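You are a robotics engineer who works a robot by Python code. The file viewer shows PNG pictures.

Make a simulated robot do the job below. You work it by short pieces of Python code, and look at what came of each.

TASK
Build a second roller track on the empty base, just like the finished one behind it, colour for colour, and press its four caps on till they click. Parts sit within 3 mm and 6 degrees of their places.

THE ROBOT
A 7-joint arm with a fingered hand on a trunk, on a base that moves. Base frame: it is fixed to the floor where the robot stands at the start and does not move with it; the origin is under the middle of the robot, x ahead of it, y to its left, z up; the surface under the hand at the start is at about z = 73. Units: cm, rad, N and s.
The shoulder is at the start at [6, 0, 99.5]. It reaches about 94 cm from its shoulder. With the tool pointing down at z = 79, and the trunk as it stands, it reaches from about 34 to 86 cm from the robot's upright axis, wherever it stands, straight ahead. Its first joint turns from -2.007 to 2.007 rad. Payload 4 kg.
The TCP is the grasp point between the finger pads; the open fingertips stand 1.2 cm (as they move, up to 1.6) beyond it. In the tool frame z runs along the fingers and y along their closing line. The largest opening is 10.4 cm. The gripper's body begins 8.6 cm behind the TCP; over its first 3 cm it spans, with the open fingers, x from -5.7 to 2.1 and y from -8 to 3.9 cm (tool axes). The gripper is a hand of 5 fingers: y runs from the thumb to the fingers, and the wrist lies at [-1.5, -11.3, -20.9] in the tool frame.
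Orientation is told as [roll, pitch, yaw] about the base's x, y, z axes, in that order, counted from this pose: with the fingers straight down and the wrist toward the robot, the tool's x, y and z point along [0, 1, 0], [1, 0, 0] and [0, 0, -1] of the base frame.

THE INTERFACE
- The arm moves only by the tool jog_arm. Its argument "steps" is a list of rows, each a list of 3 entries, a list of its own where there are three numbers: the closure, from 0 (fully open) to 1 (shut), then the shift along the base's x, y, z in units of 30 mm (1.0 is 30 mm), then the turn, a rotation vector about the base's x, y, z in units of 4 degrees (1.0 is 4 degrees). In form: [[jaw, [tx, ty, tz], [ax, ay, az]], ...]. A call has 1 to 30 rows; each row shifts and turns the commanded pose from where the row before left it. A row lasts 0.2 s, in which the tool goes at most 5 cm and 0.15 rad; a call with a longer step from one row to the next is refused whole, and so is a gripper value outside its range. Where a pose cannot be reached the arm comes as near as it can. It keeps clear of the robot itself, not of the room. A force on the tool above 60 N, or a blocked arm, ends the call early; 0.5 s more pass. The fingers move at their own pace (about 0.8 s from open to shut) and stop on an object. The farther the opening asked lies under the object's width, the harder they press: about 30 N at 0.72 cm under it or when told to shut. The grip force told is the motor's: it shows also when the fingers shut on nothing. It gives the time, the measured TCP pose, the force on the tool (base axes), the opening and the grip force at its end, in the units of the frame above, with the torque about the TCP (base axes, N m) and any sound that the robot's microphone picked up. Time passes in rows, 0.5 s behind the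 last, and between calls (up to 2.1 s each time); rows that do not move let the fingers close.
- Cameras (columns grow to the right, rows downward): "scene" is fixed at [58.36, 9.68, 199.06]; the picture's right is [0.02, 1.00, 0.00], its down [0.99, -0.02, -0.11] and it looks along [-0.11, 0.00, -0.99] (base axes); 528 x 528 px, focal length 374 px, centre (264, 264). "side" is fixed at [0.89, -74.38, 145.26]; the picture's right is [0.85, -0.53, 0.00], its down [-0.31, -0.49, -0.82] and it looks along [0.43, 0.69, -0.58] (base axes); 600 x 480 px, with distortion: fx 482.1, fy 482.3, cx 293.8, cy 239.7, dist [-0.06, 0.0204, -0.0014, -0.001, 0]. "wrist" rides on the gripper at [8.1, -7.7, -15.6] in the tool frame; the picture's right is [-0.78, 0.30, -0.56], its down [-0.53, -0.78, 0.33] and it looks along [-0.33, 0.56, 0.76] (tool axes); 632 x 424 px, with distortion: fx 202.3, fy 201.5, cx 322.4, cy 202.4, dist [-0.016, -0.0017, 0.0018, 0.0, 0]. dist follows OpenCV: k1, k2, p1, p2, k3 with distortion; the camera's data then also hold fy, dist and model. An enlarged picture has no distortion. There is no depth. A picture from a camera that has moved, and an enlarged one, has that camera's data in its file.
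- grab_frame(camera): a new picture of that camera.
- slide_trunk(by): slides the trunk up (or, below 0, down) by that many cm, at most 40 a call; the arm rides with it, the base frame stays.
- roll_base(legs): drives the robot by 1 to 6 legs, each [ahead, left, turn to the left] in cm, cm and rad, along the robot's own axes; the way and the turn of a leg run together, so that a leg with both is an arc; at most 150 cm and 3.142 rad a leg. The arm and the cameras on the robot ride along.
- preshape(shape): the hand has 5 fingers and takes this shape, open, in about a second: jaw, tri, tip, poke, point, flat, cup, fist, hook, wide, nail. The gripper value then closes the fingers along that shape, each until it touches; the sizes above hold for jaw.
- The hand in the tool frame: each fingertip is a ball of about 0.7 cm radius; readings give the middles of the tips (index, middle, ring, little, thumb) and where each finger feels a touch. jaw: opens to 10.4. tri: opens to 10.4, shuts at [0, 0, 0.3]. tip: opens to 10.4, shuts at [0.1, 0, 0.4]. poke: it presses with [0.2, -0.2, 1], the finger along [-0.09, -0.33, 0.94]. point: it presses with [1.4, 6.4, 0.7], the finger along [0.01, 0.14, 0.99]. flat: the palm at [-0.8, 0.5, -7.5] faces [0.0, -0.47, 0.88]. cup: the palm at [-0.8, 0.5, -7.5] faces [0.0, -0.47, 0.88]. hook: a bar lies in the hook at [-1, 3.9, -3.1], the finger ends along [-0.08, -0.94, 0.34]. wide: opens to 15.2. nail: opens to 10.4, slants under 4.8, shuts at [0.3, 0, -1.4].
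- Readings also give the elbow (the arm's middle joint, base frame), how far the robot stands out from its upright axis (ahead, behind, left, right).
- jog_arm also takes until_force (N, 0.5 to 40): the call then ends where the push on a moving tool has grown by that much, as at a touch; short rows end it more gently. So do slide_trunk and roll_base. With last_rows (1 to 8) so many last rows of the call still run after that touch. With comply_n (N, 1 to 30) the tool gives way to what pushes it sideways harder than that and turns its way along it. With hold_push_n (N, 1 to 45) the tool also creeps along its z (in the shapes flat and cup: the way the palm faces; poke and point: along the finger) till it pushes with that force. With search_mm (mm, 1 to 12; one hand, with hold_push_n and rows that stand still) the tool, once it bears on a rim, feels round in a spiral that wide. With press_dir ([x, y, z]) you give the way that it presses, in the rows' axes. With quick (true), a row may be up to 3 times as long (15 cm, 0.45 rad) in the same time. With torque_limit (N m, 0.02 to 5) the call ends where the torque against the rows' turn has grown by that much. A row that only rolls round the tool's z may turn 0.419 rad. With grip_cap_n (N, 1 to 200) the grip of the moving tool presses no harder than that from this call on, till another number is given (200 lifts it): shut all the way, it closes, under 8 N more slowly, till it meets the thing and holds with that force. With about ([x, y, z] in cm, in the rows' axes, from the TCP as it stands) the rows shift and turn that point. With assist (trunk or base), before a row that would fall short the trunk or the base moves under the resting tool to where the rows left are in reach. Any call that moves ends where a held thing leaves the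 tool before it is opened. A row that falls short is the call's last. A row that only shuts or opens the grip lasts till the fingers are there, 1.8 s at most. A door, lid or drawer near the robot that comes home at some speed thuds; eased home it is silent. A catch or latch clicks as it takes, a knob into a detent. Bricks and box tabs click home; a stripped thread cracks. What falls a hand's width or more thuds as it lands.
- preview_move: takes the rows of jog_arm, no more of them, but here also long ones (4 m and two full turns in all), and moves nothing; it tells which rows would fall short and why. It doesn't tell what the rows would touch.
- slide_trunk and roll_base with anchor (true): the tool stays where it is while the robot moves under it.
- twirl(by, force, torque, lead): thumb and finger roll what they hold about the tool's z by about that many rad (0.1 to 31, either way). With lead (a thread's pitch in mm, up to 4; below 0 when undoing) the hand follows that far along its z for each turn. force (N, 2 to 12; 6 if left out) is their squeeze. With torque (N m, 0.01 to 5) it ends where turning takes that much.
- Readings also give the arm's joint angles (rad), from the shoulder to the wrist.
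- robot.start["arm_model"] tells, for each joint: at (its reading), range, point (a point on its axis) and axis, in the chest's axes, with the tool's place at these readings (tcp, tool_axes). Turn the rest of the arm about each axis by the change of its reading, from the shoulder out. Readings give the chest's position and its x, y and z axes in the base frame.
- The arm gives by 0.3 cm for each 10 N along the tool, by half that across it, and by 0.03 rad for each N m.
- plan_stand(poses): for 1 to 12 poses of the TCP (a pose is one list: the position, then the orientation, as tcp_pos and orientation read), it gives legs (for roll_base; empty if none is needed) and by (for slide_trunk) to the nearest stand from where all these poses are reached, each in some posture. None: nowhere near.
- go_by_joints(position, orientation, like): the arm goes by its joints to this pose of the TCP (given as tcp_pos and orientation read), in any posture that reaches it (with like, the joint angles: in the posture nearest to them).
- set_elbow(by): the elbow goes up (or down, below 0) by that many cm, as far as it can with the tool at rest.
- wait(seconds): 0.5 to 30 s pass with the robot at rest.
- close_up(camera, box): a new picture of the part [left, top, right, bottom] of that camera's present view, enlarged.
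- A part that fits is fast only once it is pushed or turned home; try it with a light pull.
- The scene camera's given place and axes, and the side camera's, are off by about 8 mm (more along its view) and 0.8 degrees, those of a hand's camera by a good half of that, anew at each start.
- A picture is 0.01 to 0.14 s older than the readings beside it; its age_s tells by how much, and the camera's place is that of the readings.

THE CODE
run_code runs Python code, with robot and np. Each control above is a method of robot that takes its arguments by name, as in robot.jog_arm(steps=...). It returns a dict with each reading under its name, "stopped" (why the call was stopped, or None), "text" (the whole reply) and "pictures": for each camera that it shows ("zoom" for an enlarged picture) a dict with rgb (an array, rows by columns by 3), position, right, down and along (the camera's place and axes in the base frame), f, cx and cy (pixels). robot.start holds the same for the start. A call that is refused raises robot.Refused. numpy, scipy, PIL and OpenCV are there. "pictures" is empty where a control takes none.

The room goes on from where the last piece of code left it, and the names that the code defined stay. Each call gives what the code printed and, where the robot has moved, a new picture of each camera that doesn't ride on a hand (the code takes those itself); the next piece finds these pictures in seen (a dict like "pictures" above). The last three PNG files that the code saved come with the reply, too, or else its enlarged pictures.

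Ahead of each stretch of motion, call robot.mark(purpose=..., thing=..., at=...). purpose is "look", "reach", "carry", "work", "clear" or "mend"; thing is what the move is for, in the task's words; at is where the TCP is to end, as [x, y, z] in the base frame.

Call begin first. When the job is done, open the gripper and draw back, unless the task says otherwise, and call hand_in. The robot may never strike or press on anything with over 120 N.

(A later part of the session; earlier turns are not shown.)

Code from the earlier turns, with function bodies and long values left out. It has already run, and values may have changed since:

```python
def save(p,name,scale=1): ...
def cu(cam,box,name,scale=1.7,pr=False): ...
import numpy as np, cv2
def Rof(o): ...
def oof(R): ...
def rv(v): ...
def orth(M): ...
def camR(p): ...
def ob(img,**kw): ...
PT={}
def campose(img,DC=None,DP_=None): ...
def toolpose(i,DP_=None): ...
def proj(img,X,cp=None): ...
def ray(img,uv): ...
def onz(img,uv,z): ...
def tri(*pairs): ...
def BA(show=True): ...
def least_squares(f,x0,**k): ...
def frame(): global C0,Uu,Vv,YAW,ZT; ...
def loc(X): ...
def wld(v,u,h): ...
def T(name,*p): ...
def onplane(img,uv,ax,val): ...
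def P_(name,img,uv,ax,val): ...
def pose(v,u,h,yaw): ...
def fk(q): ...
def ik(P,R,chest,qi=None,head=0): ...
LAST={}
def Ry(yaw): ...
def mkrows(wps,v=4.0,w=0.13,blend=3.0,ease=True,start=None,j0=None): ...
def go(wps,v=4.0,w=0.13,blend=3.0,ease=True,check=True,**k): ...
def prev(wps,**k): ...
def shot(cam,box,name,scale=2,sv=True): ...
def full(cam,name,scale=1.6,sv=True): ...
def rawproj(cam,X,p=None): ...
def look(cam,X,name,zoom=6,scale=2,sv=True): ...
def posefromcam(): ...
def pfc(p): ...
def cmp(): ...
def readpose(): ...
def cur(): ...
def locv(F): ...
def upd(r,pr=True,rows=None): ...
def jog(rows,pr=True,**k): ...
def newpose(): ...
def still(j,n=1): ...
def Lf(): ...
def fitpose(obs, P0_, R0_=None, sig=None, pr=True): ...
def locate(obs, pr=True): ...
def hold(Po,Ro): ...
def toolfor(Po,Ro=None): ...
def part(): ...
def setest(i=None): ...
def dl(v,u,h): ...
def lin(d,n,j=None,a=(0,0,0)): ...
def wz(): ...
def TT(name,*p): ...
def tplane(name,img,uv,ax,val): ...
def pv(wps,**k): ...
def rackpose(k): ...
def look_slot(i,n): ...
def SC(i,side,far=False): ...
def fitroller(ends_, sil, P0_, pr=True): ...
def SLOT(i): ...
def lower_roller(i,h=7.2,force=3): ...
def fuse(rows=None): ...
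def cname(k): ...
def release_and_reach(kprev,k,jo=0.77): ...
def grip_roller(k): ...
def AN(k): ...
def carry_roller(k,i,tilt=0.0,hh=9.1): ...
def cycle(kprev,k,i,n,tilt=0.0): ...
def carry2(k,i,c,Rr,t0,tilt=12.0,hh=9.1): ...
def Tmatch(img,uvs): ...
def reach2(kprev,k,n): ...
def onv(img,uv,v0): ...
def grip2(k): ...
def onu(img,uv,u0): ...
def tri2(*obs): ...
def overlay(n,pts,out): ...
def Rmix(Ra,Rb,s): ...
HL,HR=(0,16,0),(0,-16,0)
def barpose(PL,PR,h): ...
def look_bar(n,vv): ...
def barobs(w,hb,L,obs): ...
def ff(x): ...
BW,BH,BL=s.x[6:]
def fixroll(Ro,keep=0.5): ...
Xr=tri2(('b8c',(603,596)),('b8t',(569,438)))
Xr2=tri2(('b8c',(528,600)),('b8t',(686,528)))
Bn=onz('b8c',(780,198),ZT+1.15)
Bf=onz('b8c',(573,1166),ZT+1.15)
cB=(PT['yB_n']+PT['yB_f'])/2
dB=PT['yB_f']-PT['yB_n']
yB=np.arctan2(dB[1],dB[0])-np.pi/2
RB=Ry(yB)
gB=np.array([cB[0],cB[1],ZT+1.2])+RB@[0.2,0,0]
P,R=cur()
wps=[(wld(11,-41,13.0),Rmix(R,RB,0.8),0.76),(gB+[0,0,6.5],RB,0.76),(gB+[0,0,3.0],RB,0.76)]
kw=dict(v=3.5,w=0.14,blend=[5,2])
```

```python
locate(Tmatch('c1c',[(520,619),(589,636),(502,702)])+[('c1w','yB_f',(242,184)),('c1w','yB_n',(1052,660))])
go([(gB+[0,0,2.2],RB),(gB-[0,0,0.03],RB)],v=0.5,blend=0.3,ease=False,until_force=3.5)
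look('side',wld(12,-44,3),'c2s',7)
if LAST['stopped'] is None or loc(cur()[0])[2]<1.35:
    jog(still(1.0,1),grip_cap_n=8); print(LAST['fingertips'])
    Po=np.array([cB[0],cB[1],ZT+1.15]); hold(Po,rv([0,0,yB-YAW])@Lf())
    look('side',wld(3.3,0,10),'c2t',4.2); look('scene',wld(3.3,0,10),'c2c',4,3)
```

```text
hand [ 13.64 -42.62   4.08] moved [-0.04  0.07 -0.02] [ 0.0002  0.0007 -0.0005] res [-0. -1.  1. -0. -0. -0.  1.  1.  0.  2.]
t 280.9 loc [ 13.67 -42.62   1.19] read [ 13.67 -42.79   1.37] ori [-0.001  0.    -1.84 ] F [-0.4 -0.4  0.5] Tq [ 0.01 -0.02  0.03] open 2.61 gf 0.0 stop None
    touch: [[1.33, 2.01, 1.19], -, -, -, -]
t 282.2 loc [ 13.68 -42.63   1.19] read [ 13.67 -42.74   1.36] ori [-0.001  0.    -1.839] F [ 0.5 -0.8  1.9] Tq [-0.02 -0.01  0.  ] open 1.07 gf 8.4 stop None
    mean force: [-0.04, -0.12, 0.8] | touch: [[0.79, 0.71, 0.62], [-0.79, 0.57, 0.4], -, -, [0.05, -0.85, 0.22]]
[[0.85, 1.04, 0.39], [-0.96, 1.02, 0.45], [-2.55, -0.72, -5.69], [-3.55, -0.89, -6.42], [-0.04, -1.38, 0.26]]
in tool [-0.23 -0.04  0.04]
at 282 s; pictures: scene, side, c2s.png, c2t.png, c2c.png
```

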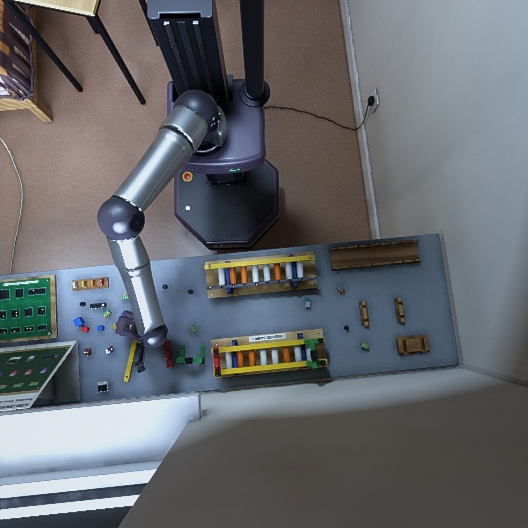

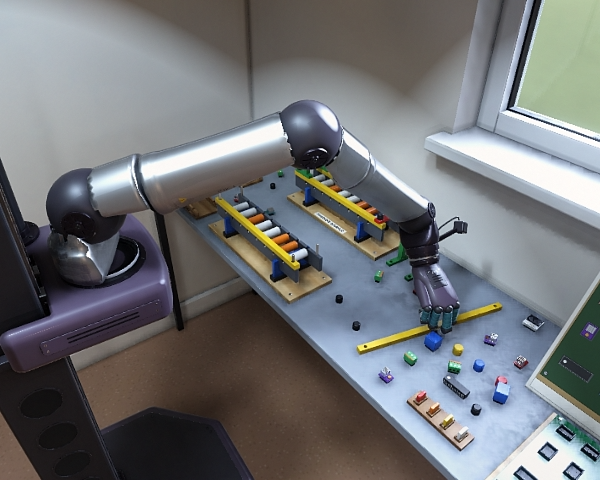

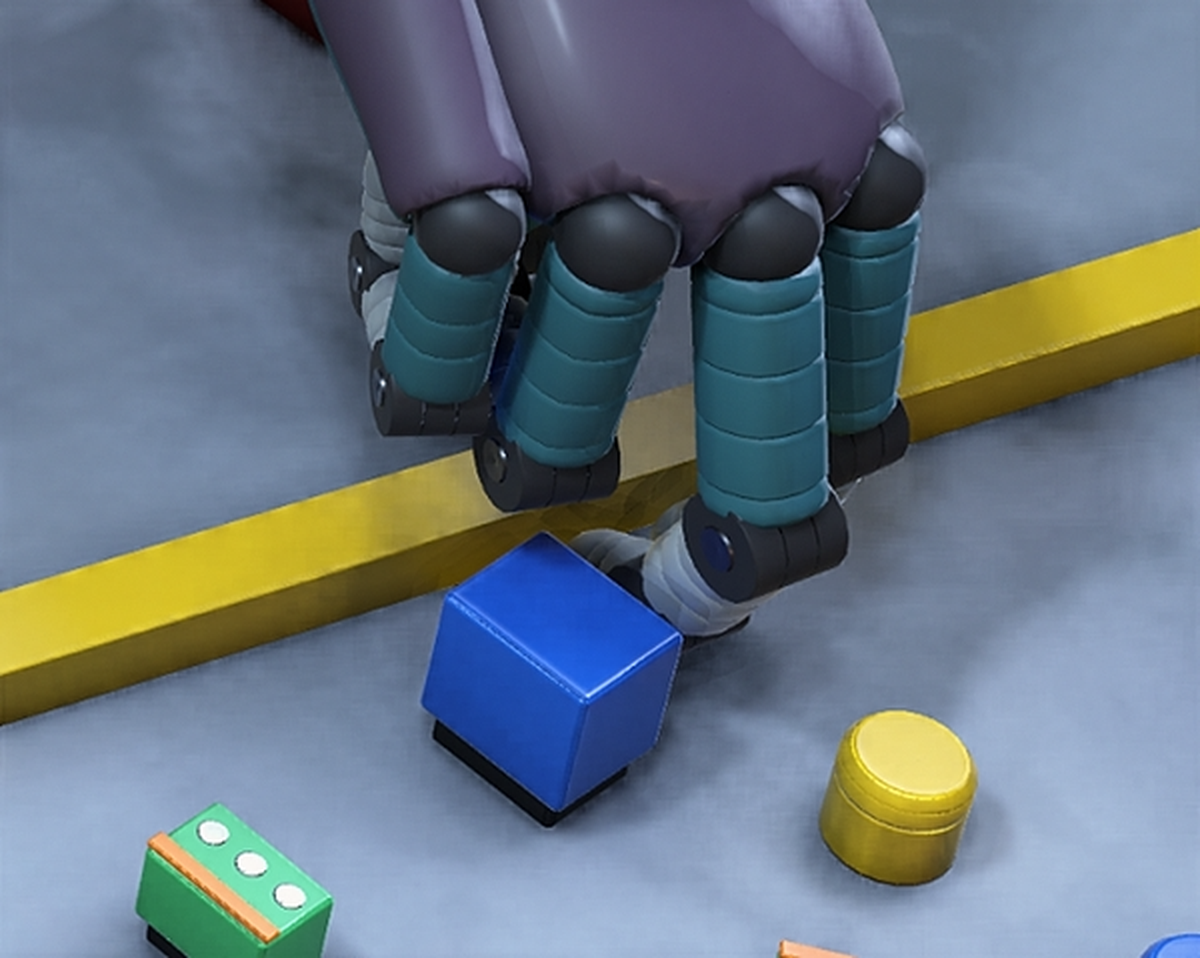

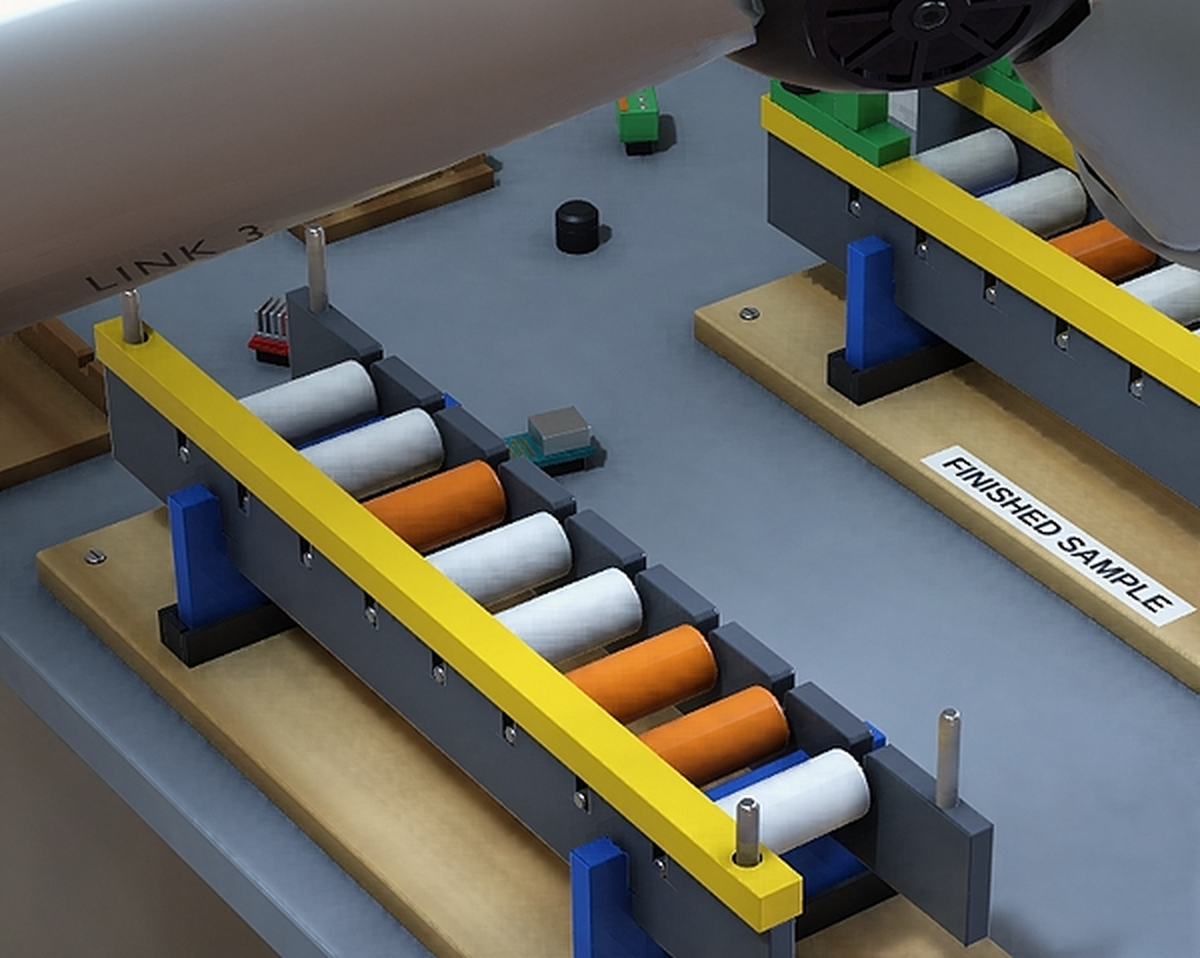

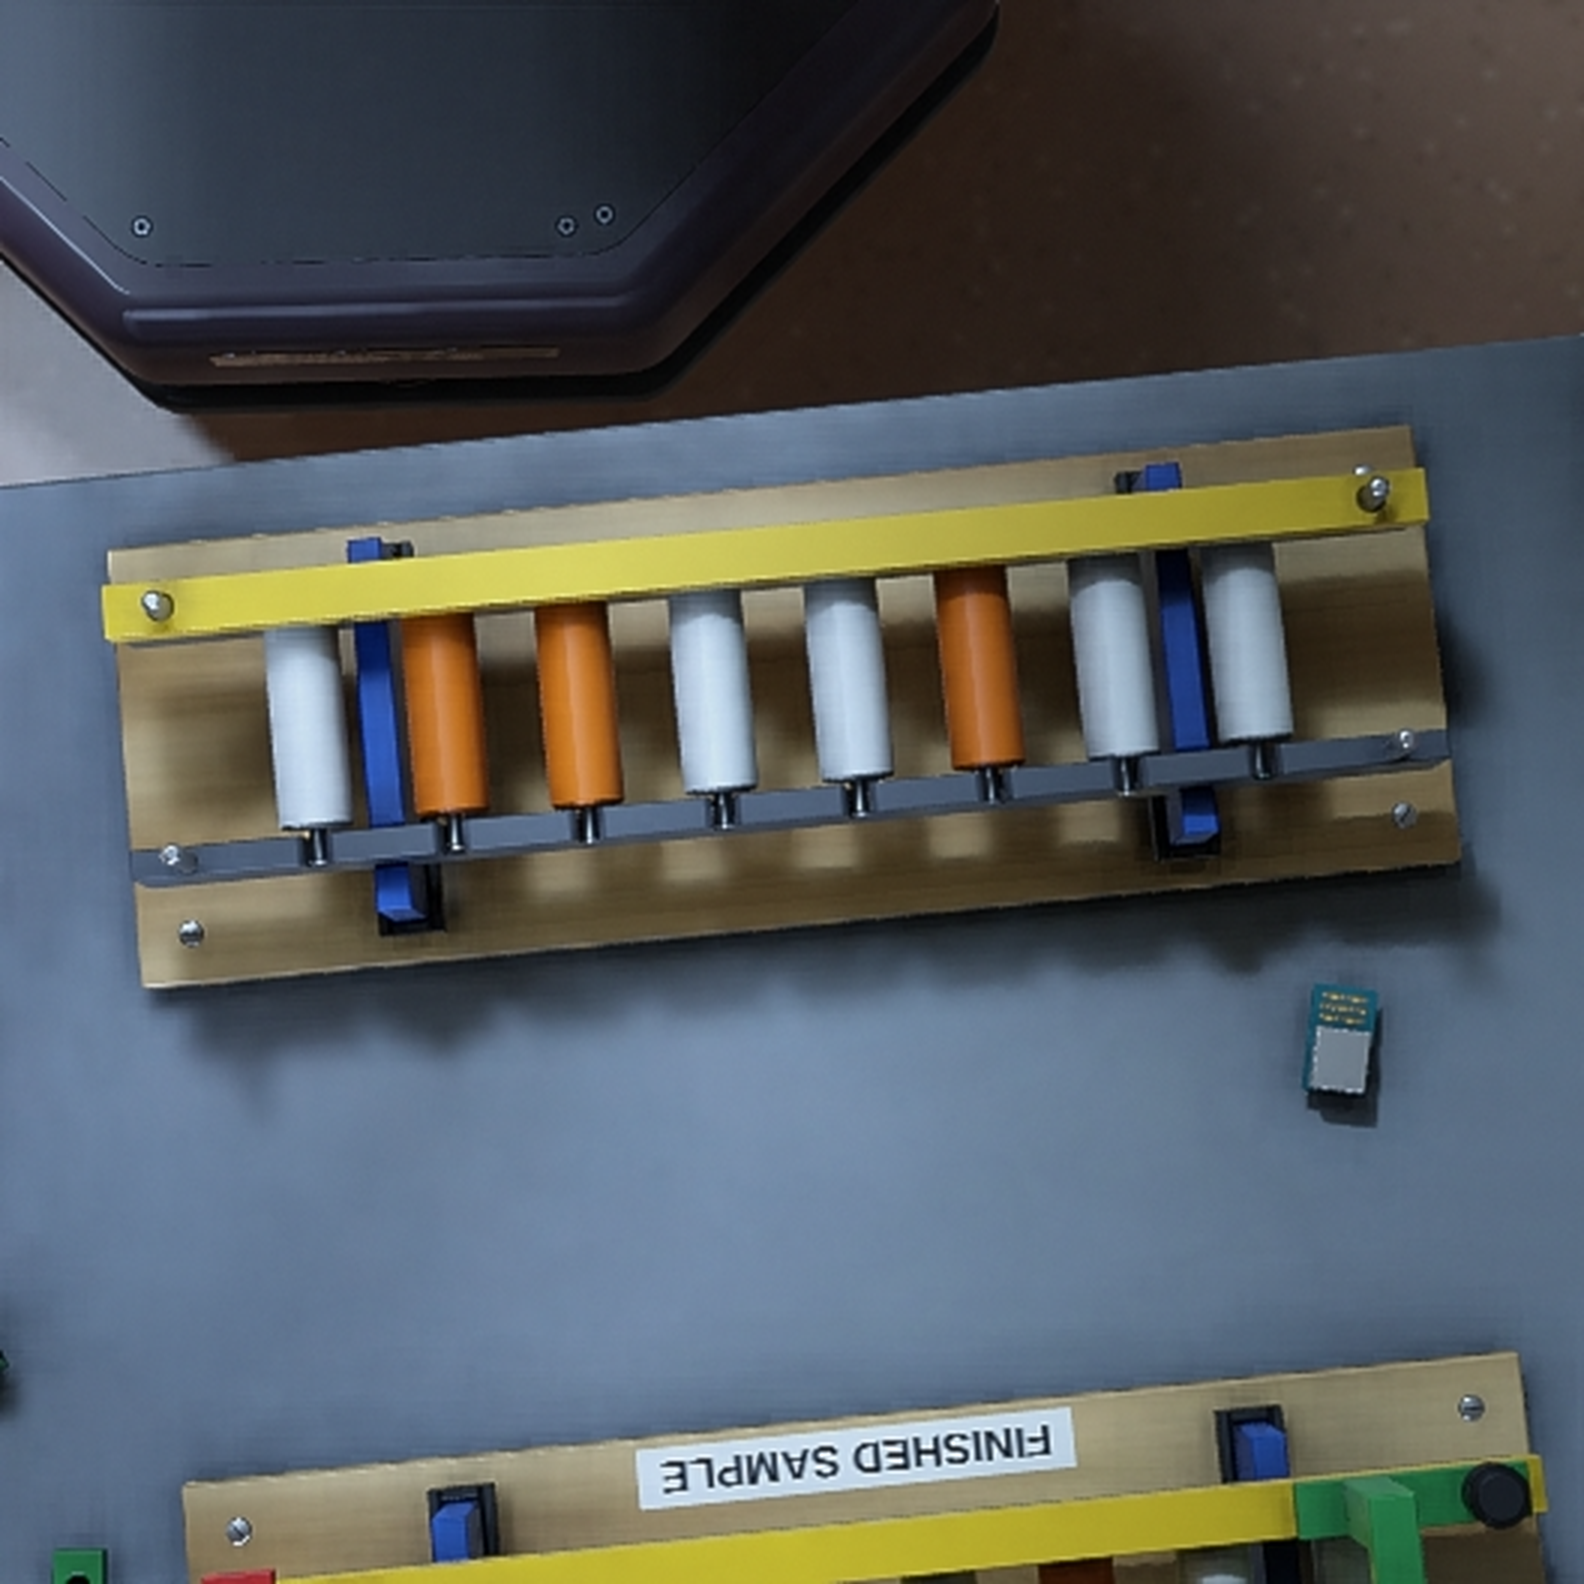

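```python
PfL=tri2(('c2c',(1406,738)),('c2t',(316,231))); PfR=tri2(('c2c',(171,855)),('c2t',(950,713))); tri2(('c2c',(155,602)),('c2t',(748,803)))
Pb_,Rb_=barpose(PfL,PfR,12.75); Rb_=rv([0,0,-0.015])@Rb_
Pt,Rt=toolfor(Pb_,Rb_)
robot.mark(purpose='carry',thing='yellow bar',at=(Pt-[0,0,3.4]).tolist())
P,R=cur()
wps=[(P+[0,0,9],R),(wld(12,-37,14.8),Rmix(R,Rt,0.1)),(Pt+dl(0.3,-2,2.1),Rt),(Pt,Rt)]
kw=dict(v=3.2,w=0.12,blend=[3,3,2.0])
r=prev(wps,**kw)
if 'every row is in reach' in r['text']:
    go(wps,**kw); print(LAST['joint angles']); look_bar('c3',3.3)
```

```text
[ 3.4  15.88 10.9 ] res [[-0.0, 1.0], [-1.0, -0.0]]
[  3.29 -16.07  10.98] res [[0.0, -1.0], [1.0, 0.0]]
[ -3.26 -15.99  10.92] res [[-0.0, 0.0], [-0.0, -0.0]]
22 rows
every row is in reach
fingertips at the last pose, as now bent (base frame): [[50.8, 11.4, 85.4], [50.9, 9.7, 85.4], [49.2, 8.0, 91.6], [49.1, 6.9, 92.2], [48.3, 10.4, 85.5]]
t 287.1 loc [ 3.48  0.12 12.81] read [ 3.39  0.07 12.91] ori [ 0.003  0.001 -0.022] F [ 0.4 -0.  -0.9] Tq [0. 0. 0.] open 0.95 gf 7.8 stop None
    touch: [[0.82, 0.52, 0.39], [-0.8, 0.46, 0.44], -, -, [0.1, -0.92, 0.35]]
[0.232, 0.695, 0.764, 2.121, 1.19, -0.62, -1.133]
at 287 s; pictures: scene, side, c3w.png, c3c.png, c3s.png
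```

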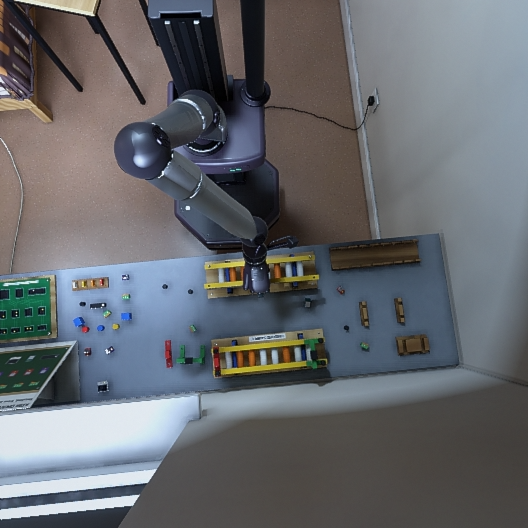

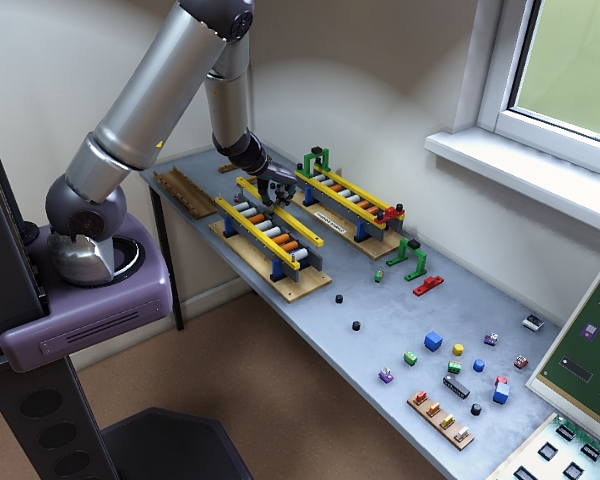

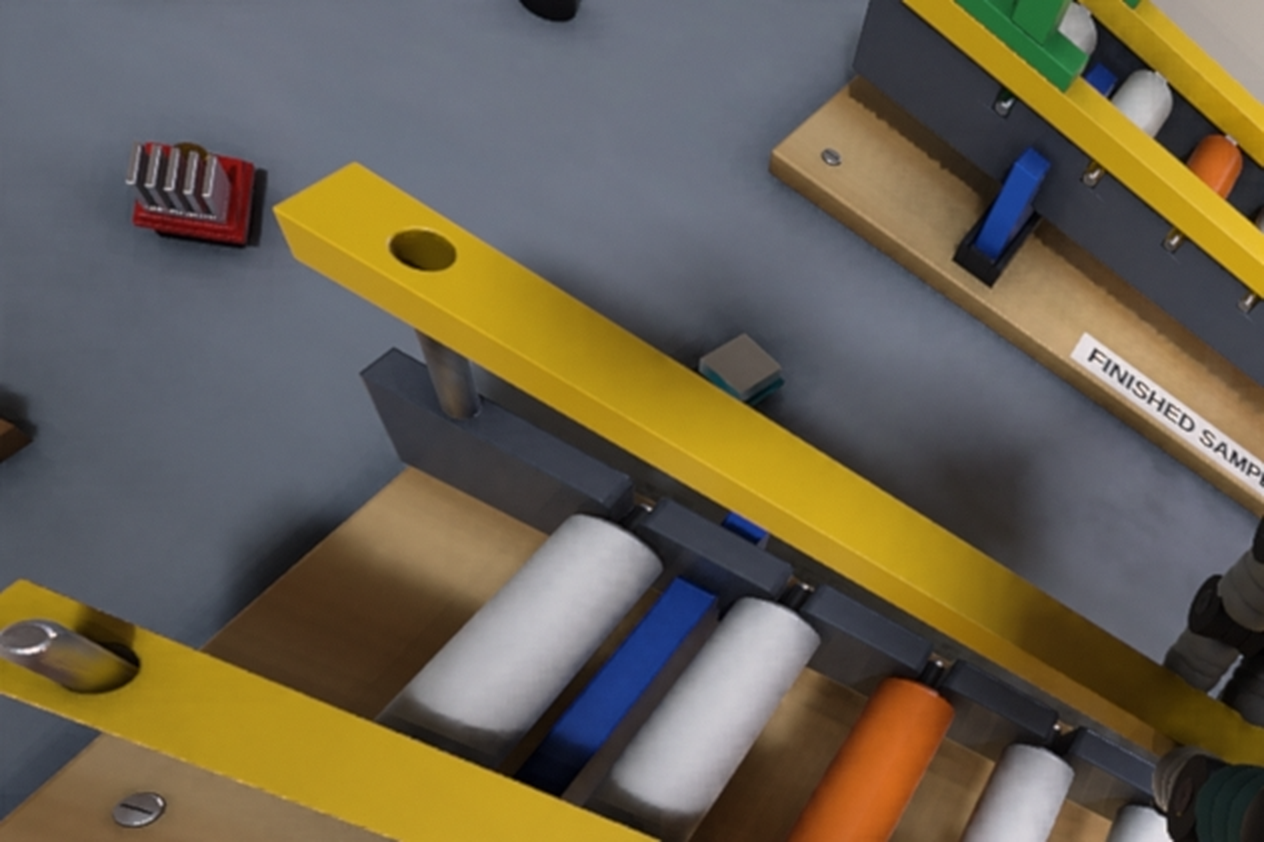

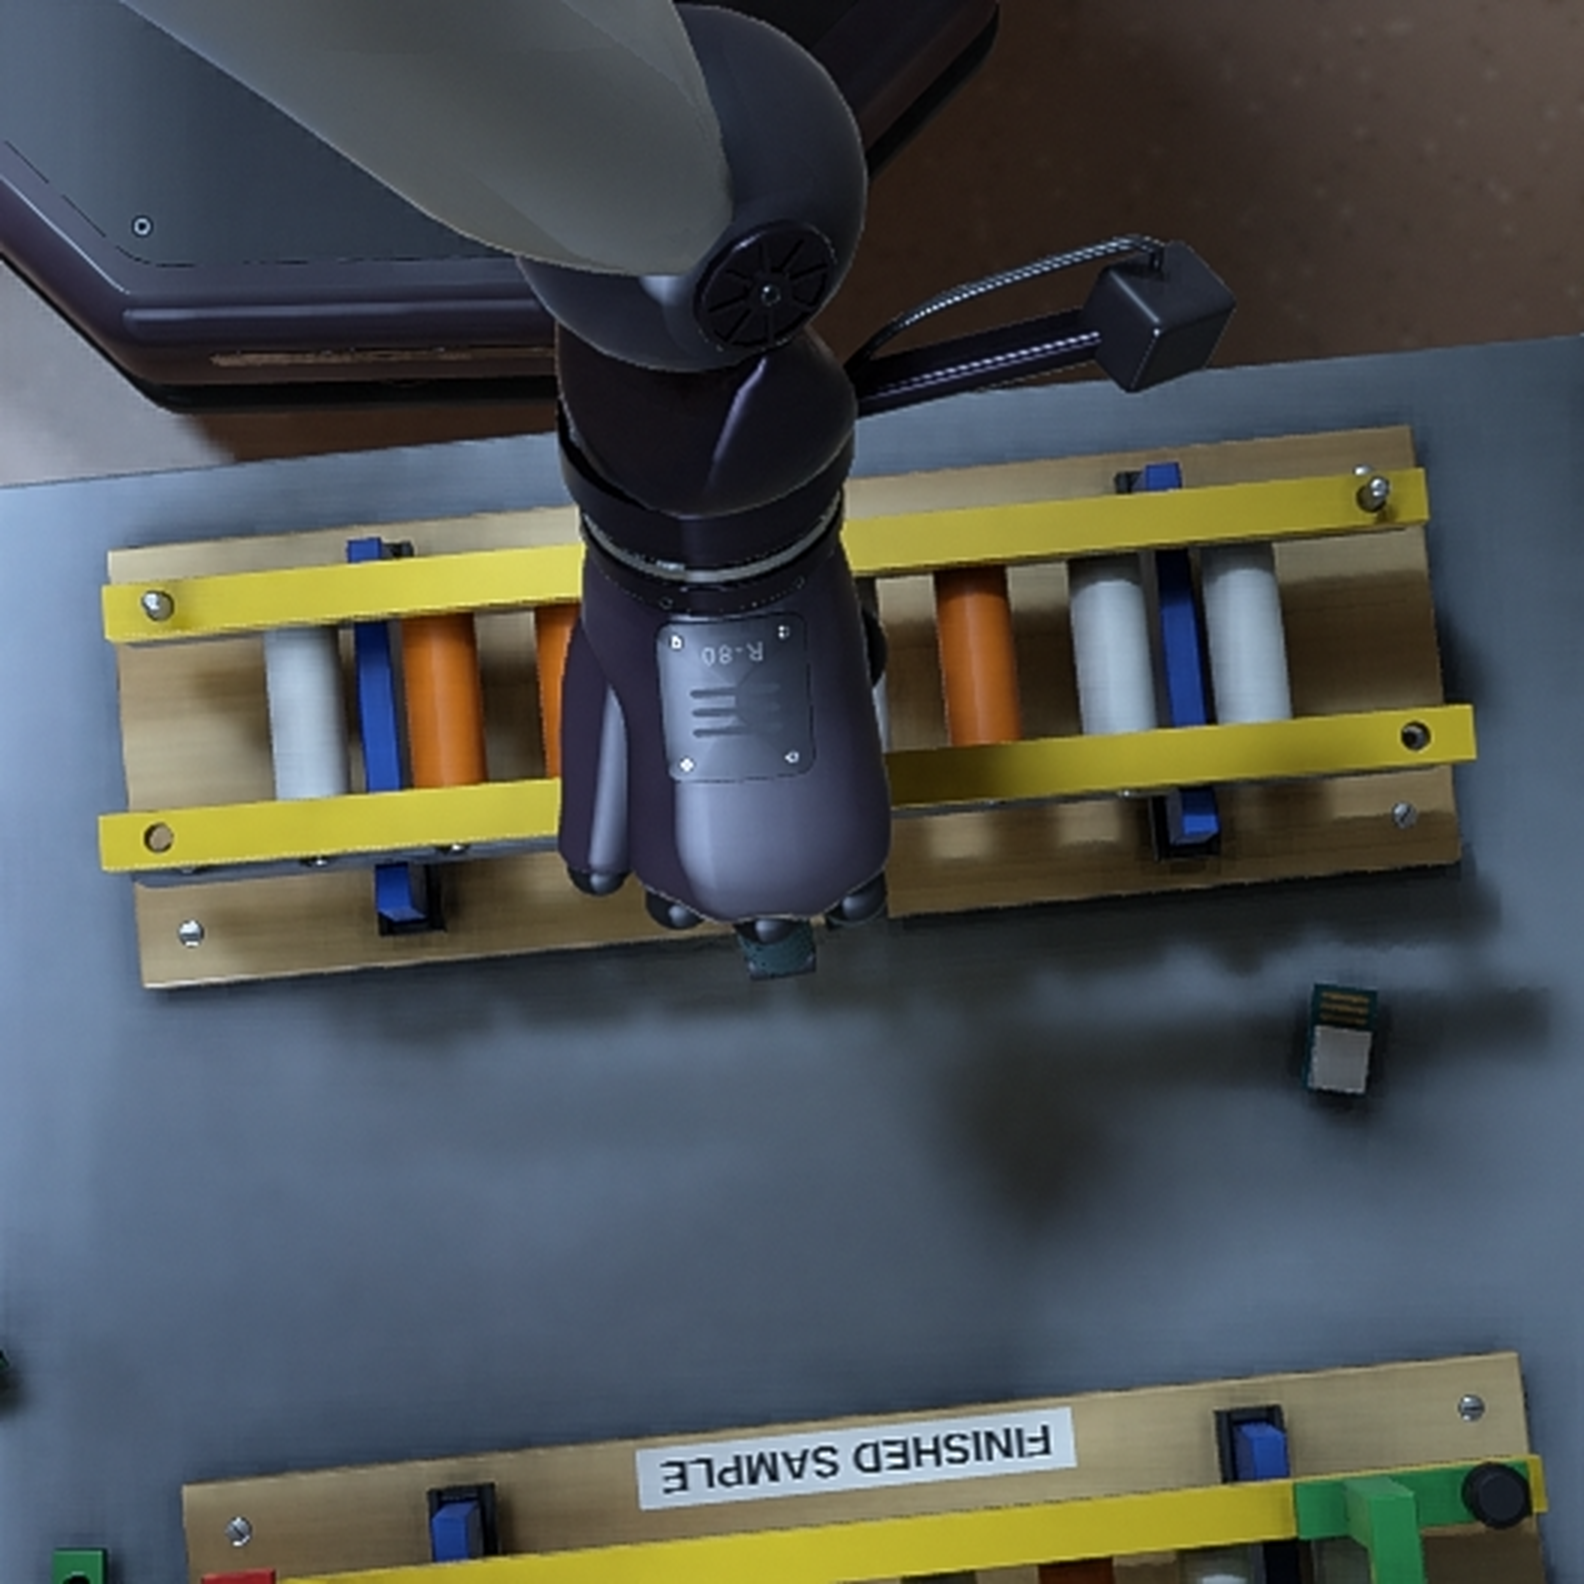

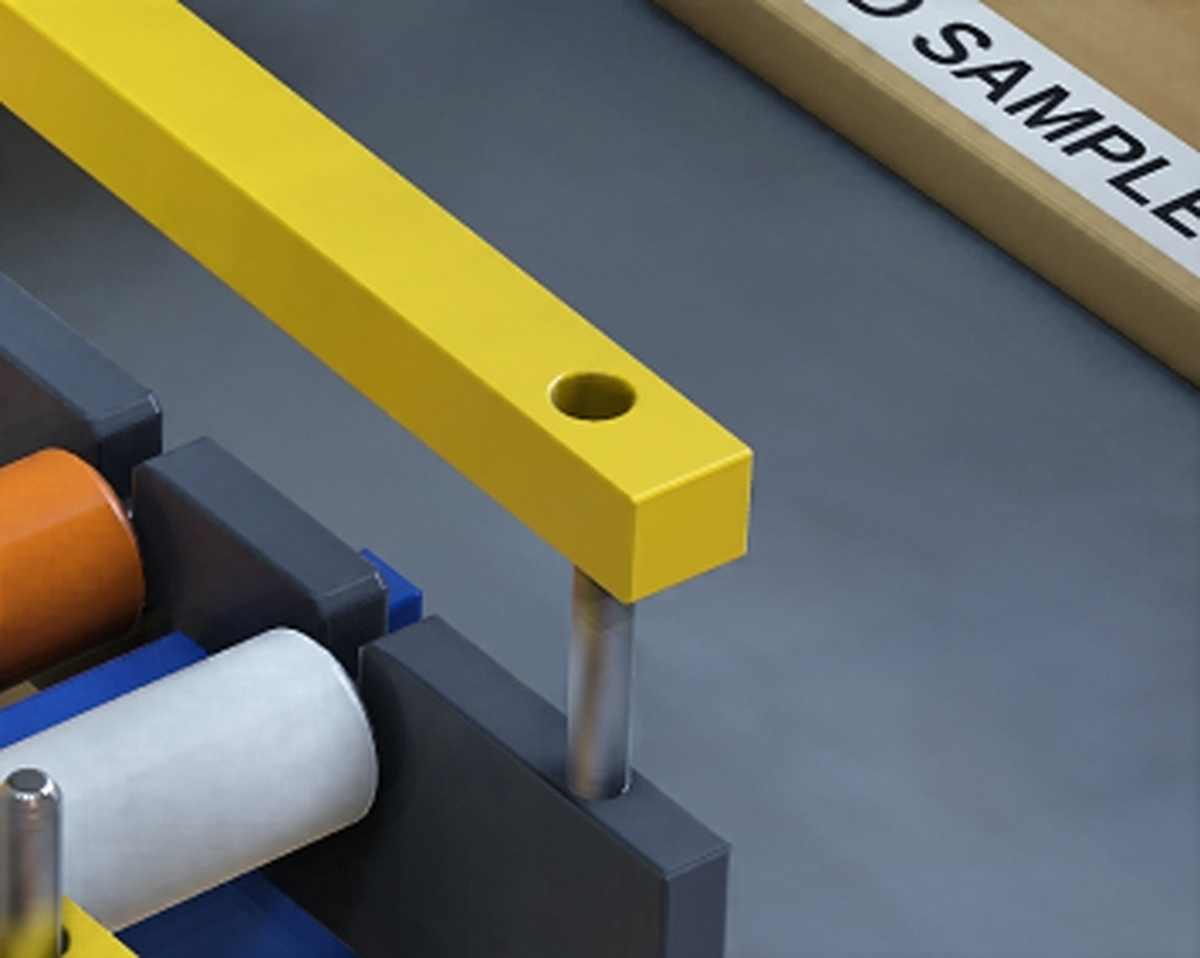

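```python
locate(Tmatch('c3c',[(677,642),(784,632),(686,765),(792,757)])+[('c3w','b_nl',(139,809))])
obs=[('c3c',HL,(1415,736)),('c3c',HR,(159,837)),('c3s',HR,(593,396)),('c3w',HL,(423,250)),
('c3s',(-.7,-17.5,0),(636,503)),('c3s',(.7,-17.5,0),(753,451)),('c3s',(-.7,-17.5,-1.2),(631,603)),
('c3w',(-.7,17.5,0),(273,208)),('c3w',(.7,17.5,0),(356,162)),('c3w',(-.7,17.5,-1.2),(295,260))]
Po,Ro=fitpose(barobs(BW,BH,BL,obs),part()[0]); hold(Po,Ro)
print(loc(Po+Ro@np.array([0,16,-BH])).round(2),loc(Po+Ro@np.array([0,-16,-BH])).round(2))
print(loc(onz('c2c',(1406,738),ZT+11.05)).round(2),loc(onz('c2c',(171,855),ZT+11.05)).round(2),onu('b6s',(1181,260),-16.08))
print('pin feet',onu('c3s',(598,786),-16.08),loc(onz('c3w',(461,408),ZT+8.2)).round(2))
```

```text
hand [ 3.44  0.11 12.84] moved [-0.03 -0.02  0.03] [ 0.0009 -0.0003 -0.0005] res [-1.  1.  1.  0.  0. -0.  1. -0. -0. -1.]
part at [ 3.22 -0.16 12.83] tilt deg (about v,u,z) [ 0.77 -0.04 -0.86] sd [0.03 0.04 0.05] [0.1  1.01 0.04]
  res [ 1. -2. -1.  2.  1.  1.  1.  1. -0. -1. -1.  0. -0. -1.  1.  1. -2.  1.  1. -3.]
in tool [-0.27 -0.21  0.01]
[ 3.46 15.85 11.92] [  2.98 -16.14  11.49]
[ 3.39 15.87 11.05] [  3.31 -16.07  11.05] [  3.26 -16.08  11.03]
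pin feet [  3.28 -16.08   8.01] [ 3.32 15.86  8.2 ]
at 287 s; pictures: none, as the robot has not moved
```

```python
PfL=wld(3.37,15.88,11.05); PfR=wld(3.28,-16.08,11.05)
hold(Po,fixroll(Ro,0.0))
Pt,Rt=toolfor(*barpose(PfL,PfR,11.05+0.22+1.13))
go([(Pt,Rt)],v=0.25,w=0.01,ease=False); 
look_bar('c4',3.3)
```

```text
in tool [-0.27 -0.21  0.01]
t 288.0 loc [ 3.53  0.19 12.38] read [ 3.55  0.09 12.39] ori [-0.009 -0.002 -0.011] F [0.6 0.7 0.2] Tq [ 0.    0.   -0.02] open 0.95 gf 7.5 stop None
    touch: [[0.88, 0.52, 0.37], [-0.8, 0.46, 0.45], -, -, [-0.03, -0.92, 0.32]]
at 288 s; pictures: scene, side, c4w.png, c4c.png, c4s.png
```

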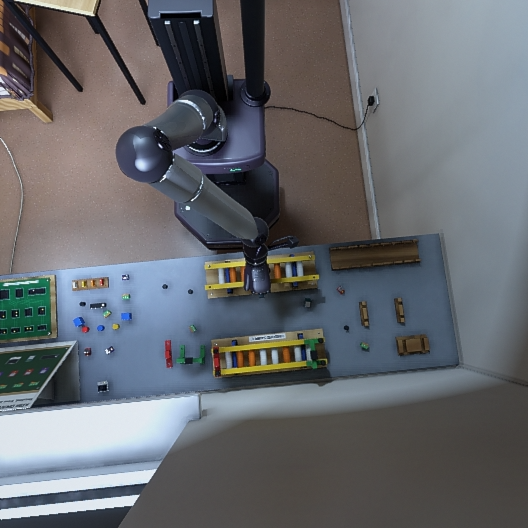

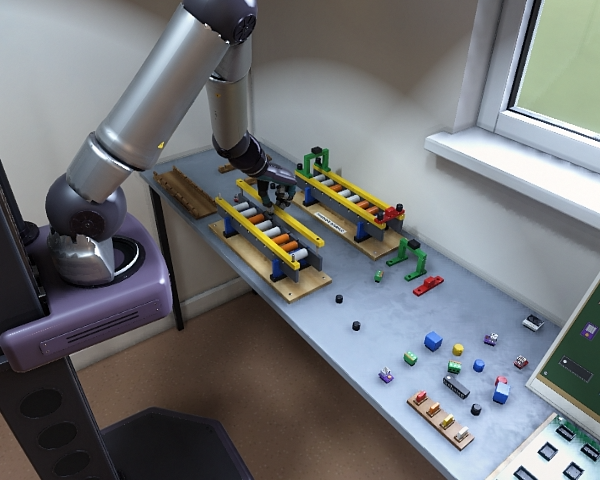

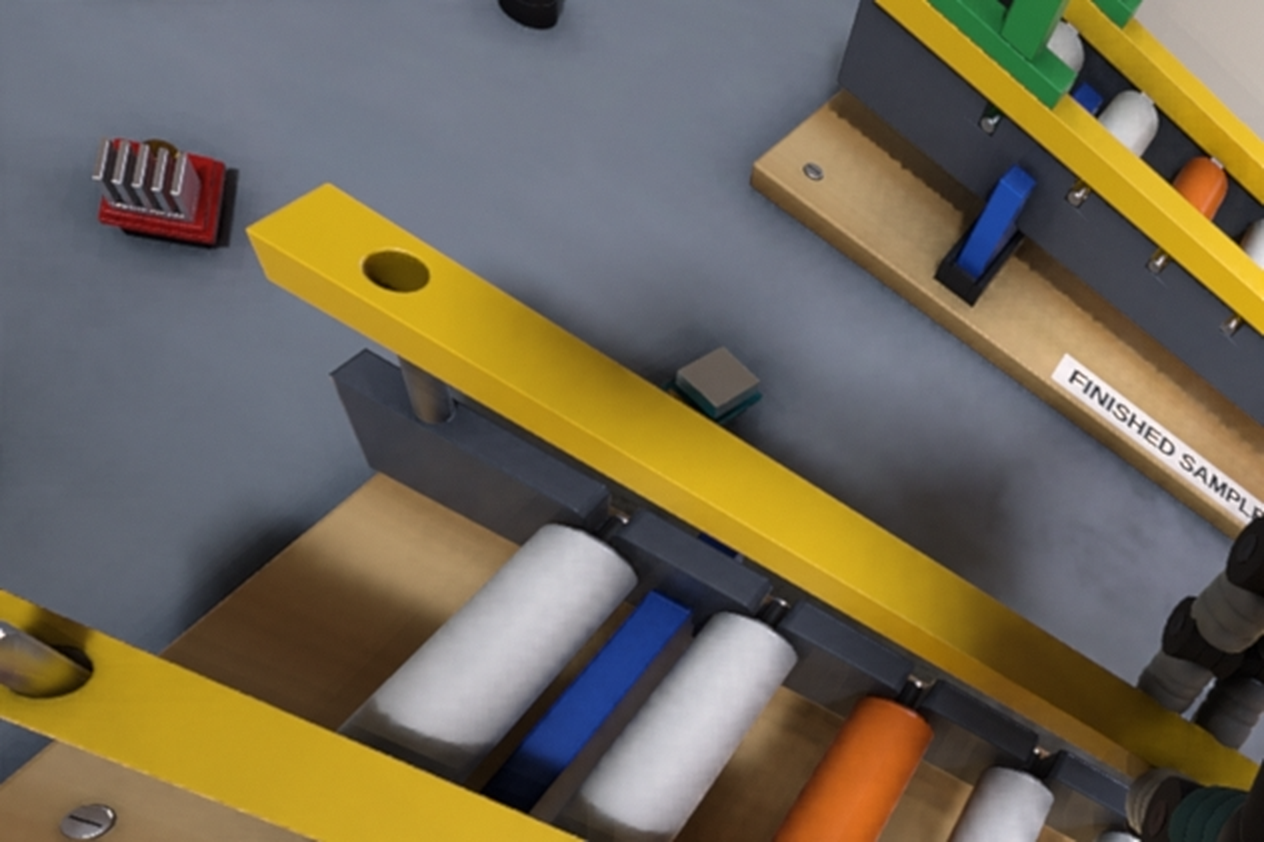

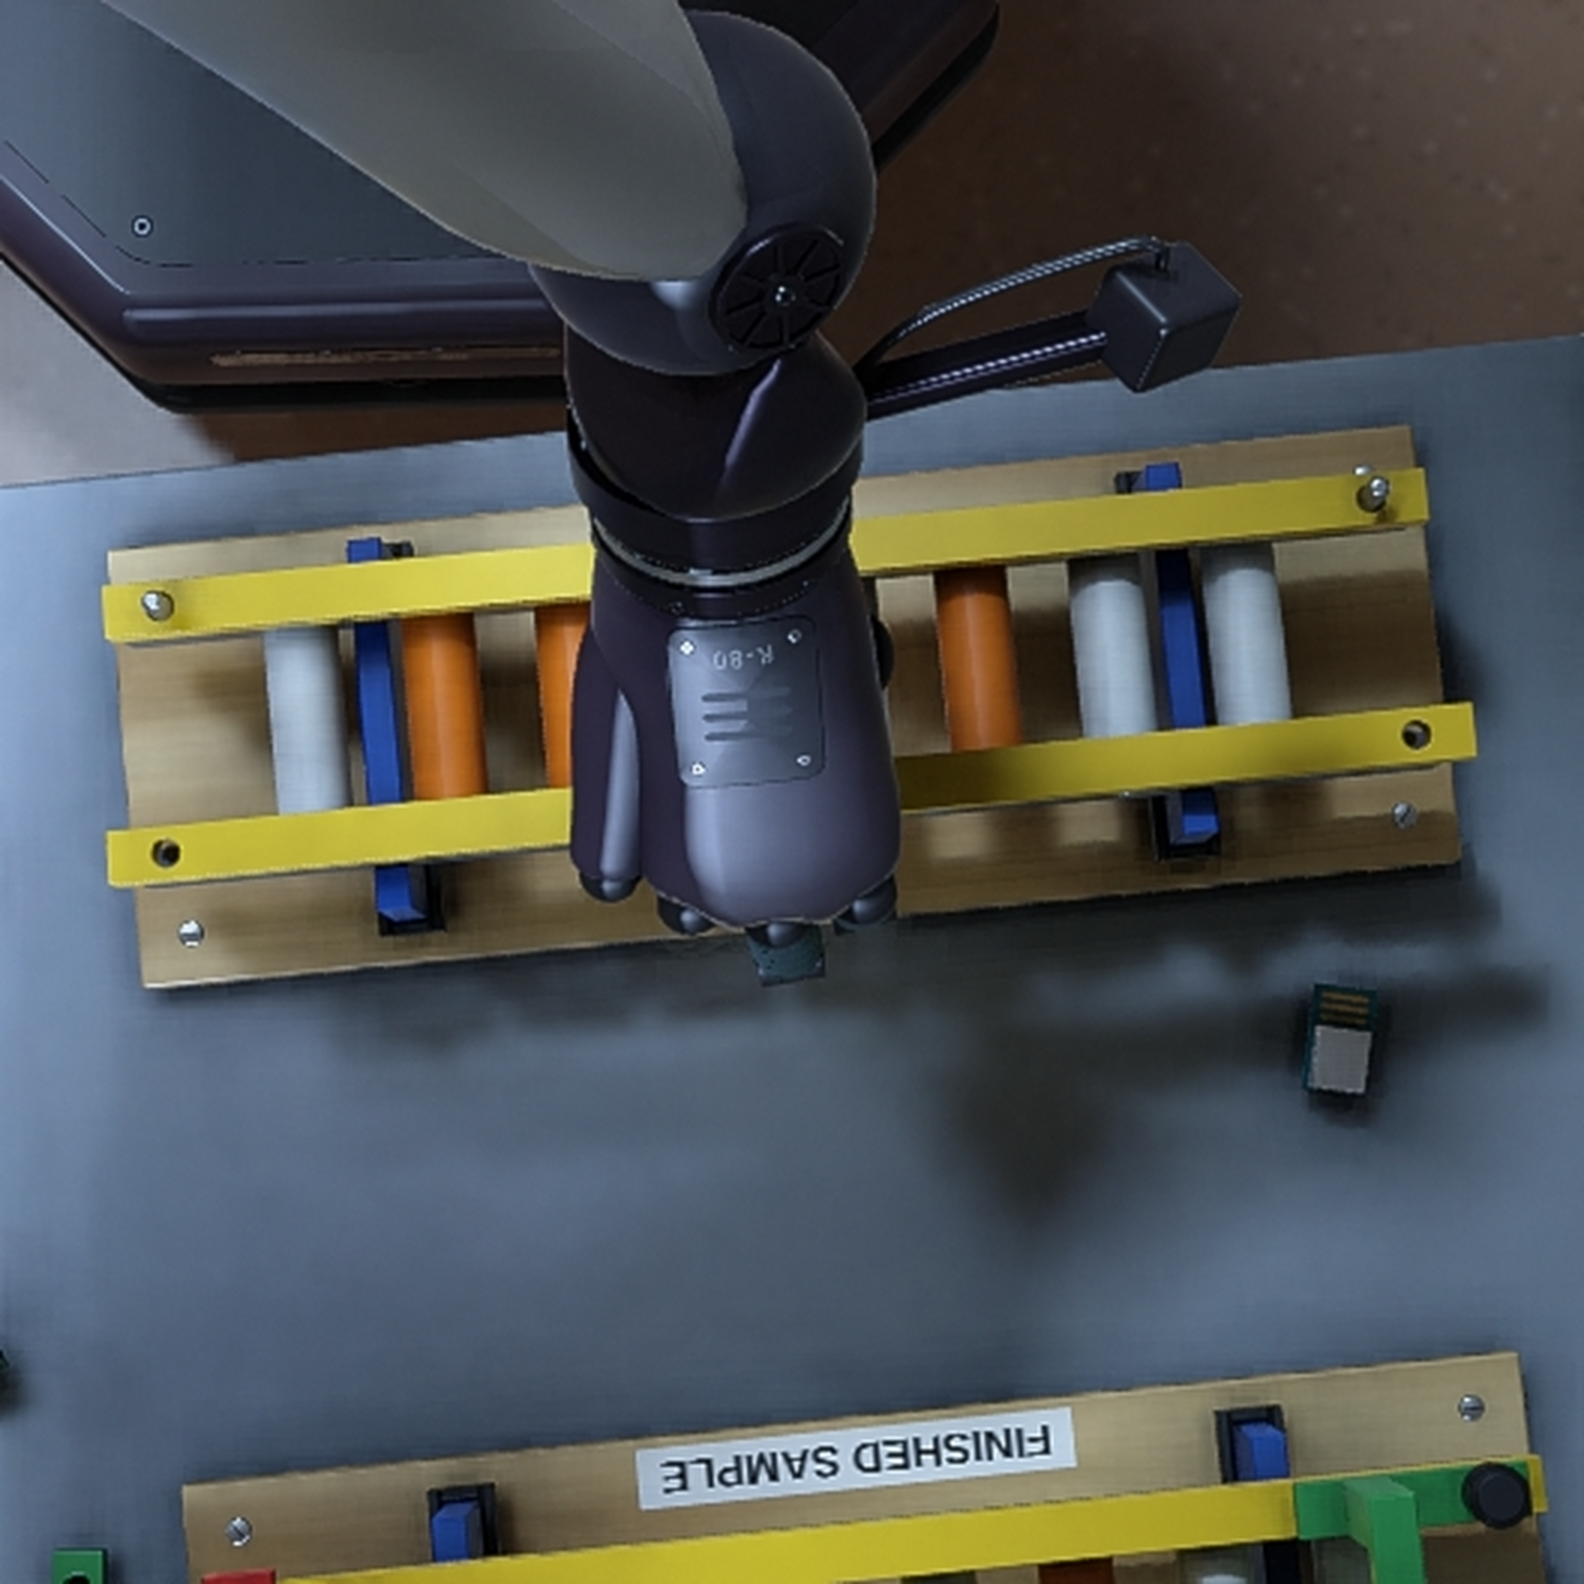

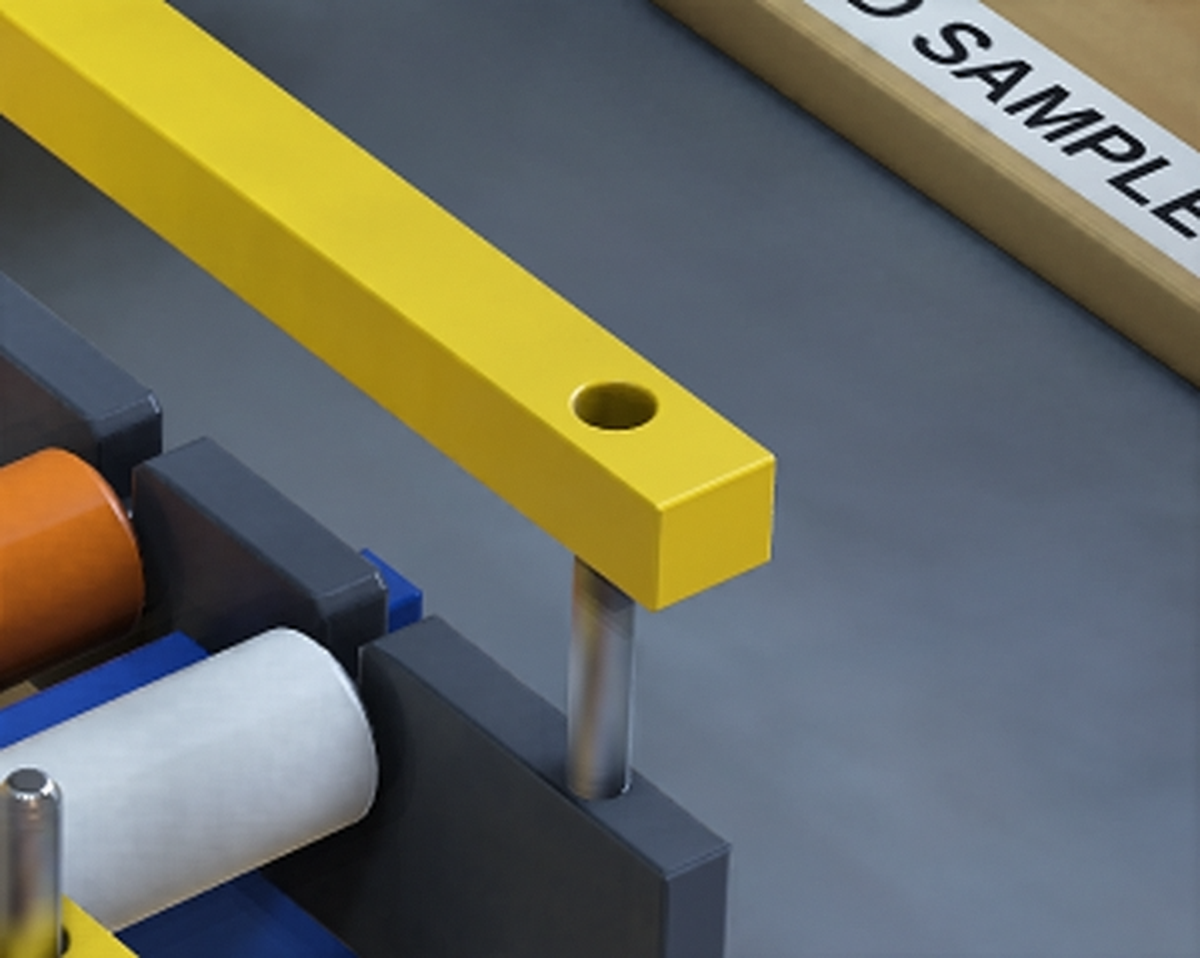

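```python
locate(Tmatch('c4c',[(687,648),(794,637),(697,770),(803,760)])+[('c4w','b_nl',(88,821))])
obs=[('c4c',HL,(1416,734)),('c4c',HR,(166,853)),('c4s',HR,(614,405)),('c4w',HL,(396,271)),
('c4s',(-.7,-17.5,0),(659,511)),('c4s',(.7,-17.5,0),(775,458)),('c4s',(-.7,-17.5,-1.2),(655,611)),
('c4w',(-.7,17.5,0),(246,229)),('c4w',(.7,17.5,0),(329,183)),('c4w',(-.7,17.5,-1.2),(269,281))]
Po,Ro=fitpose(barobs(BW,BH,BL,obs),part()[0]); hold(Po,fixroll(Ro,0.0))
print(loc(Po+Ro@np.array([0,16,-BH])).round(2),loc(Po+Ro@np.array([0,-16,-BH])).round(2))
Pt,Rt=toolfor(*barpose(PfL,PfR,11.05+0.15+1.13)); print(locv(Pt-cur()[0]).round(2))
rows=mkrows([(Pt,Rt)],v=0.2,w=0.006,ease=False)+mkrows([(Pt-[0,0,1.0],Rt)],v=0.25,ease=False,start=(Pt,Rt))
jog(rows,until_force=2.5)
look('wrist',wld(3.3,12,11),'c5w',2.2); look('side',wld(3.3,-16,11.5),'c5s',12)
```

```text
hand [ 3.56  0.19 12.38] moved [ 0.02 -0.    0.  ] [ 0.     -0.0008 -0.0007] res [-1.  0.  0. -0.  0.  0.  0.  1.  0. -1.]
part at [ 3.37 -0.05 12.32] tilt deg (about v,u,z) [ 0.06 -0.28 -0.17] sd [0.03 0.04 0.05] [0.1  1.01 0.04]
  res [-0.  1. -1. -0.  1.  2.  0.  1.  0. -1. -1.  0.  0. -1.  1.  1. -2.  1.  0. -3.]
in tool [-0.24 -0.18  0.07]
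[ 3.43 15.95 11.21] [  3.33 -16.05  11.17]
[-0.05 -0.05  0.01]
t 289.5 loc [ 3.51  0.14 11.41] read [ 3.51  0.03 11.43] ori [-0.009 -0.004 -0.011] F [ 0.1  0.5 -0.1] Tq [-0.01 -0.02  0.01] open 0.94 gf 7.9 stop None
    touch: [[0.97, 0.5, 0.32], [-0.84, 0.47, 0.43], -, -, [-0.06, -0.88, 0.32]]
at 289 s; pictures: scene, side, c5w.png, c5s.png
```

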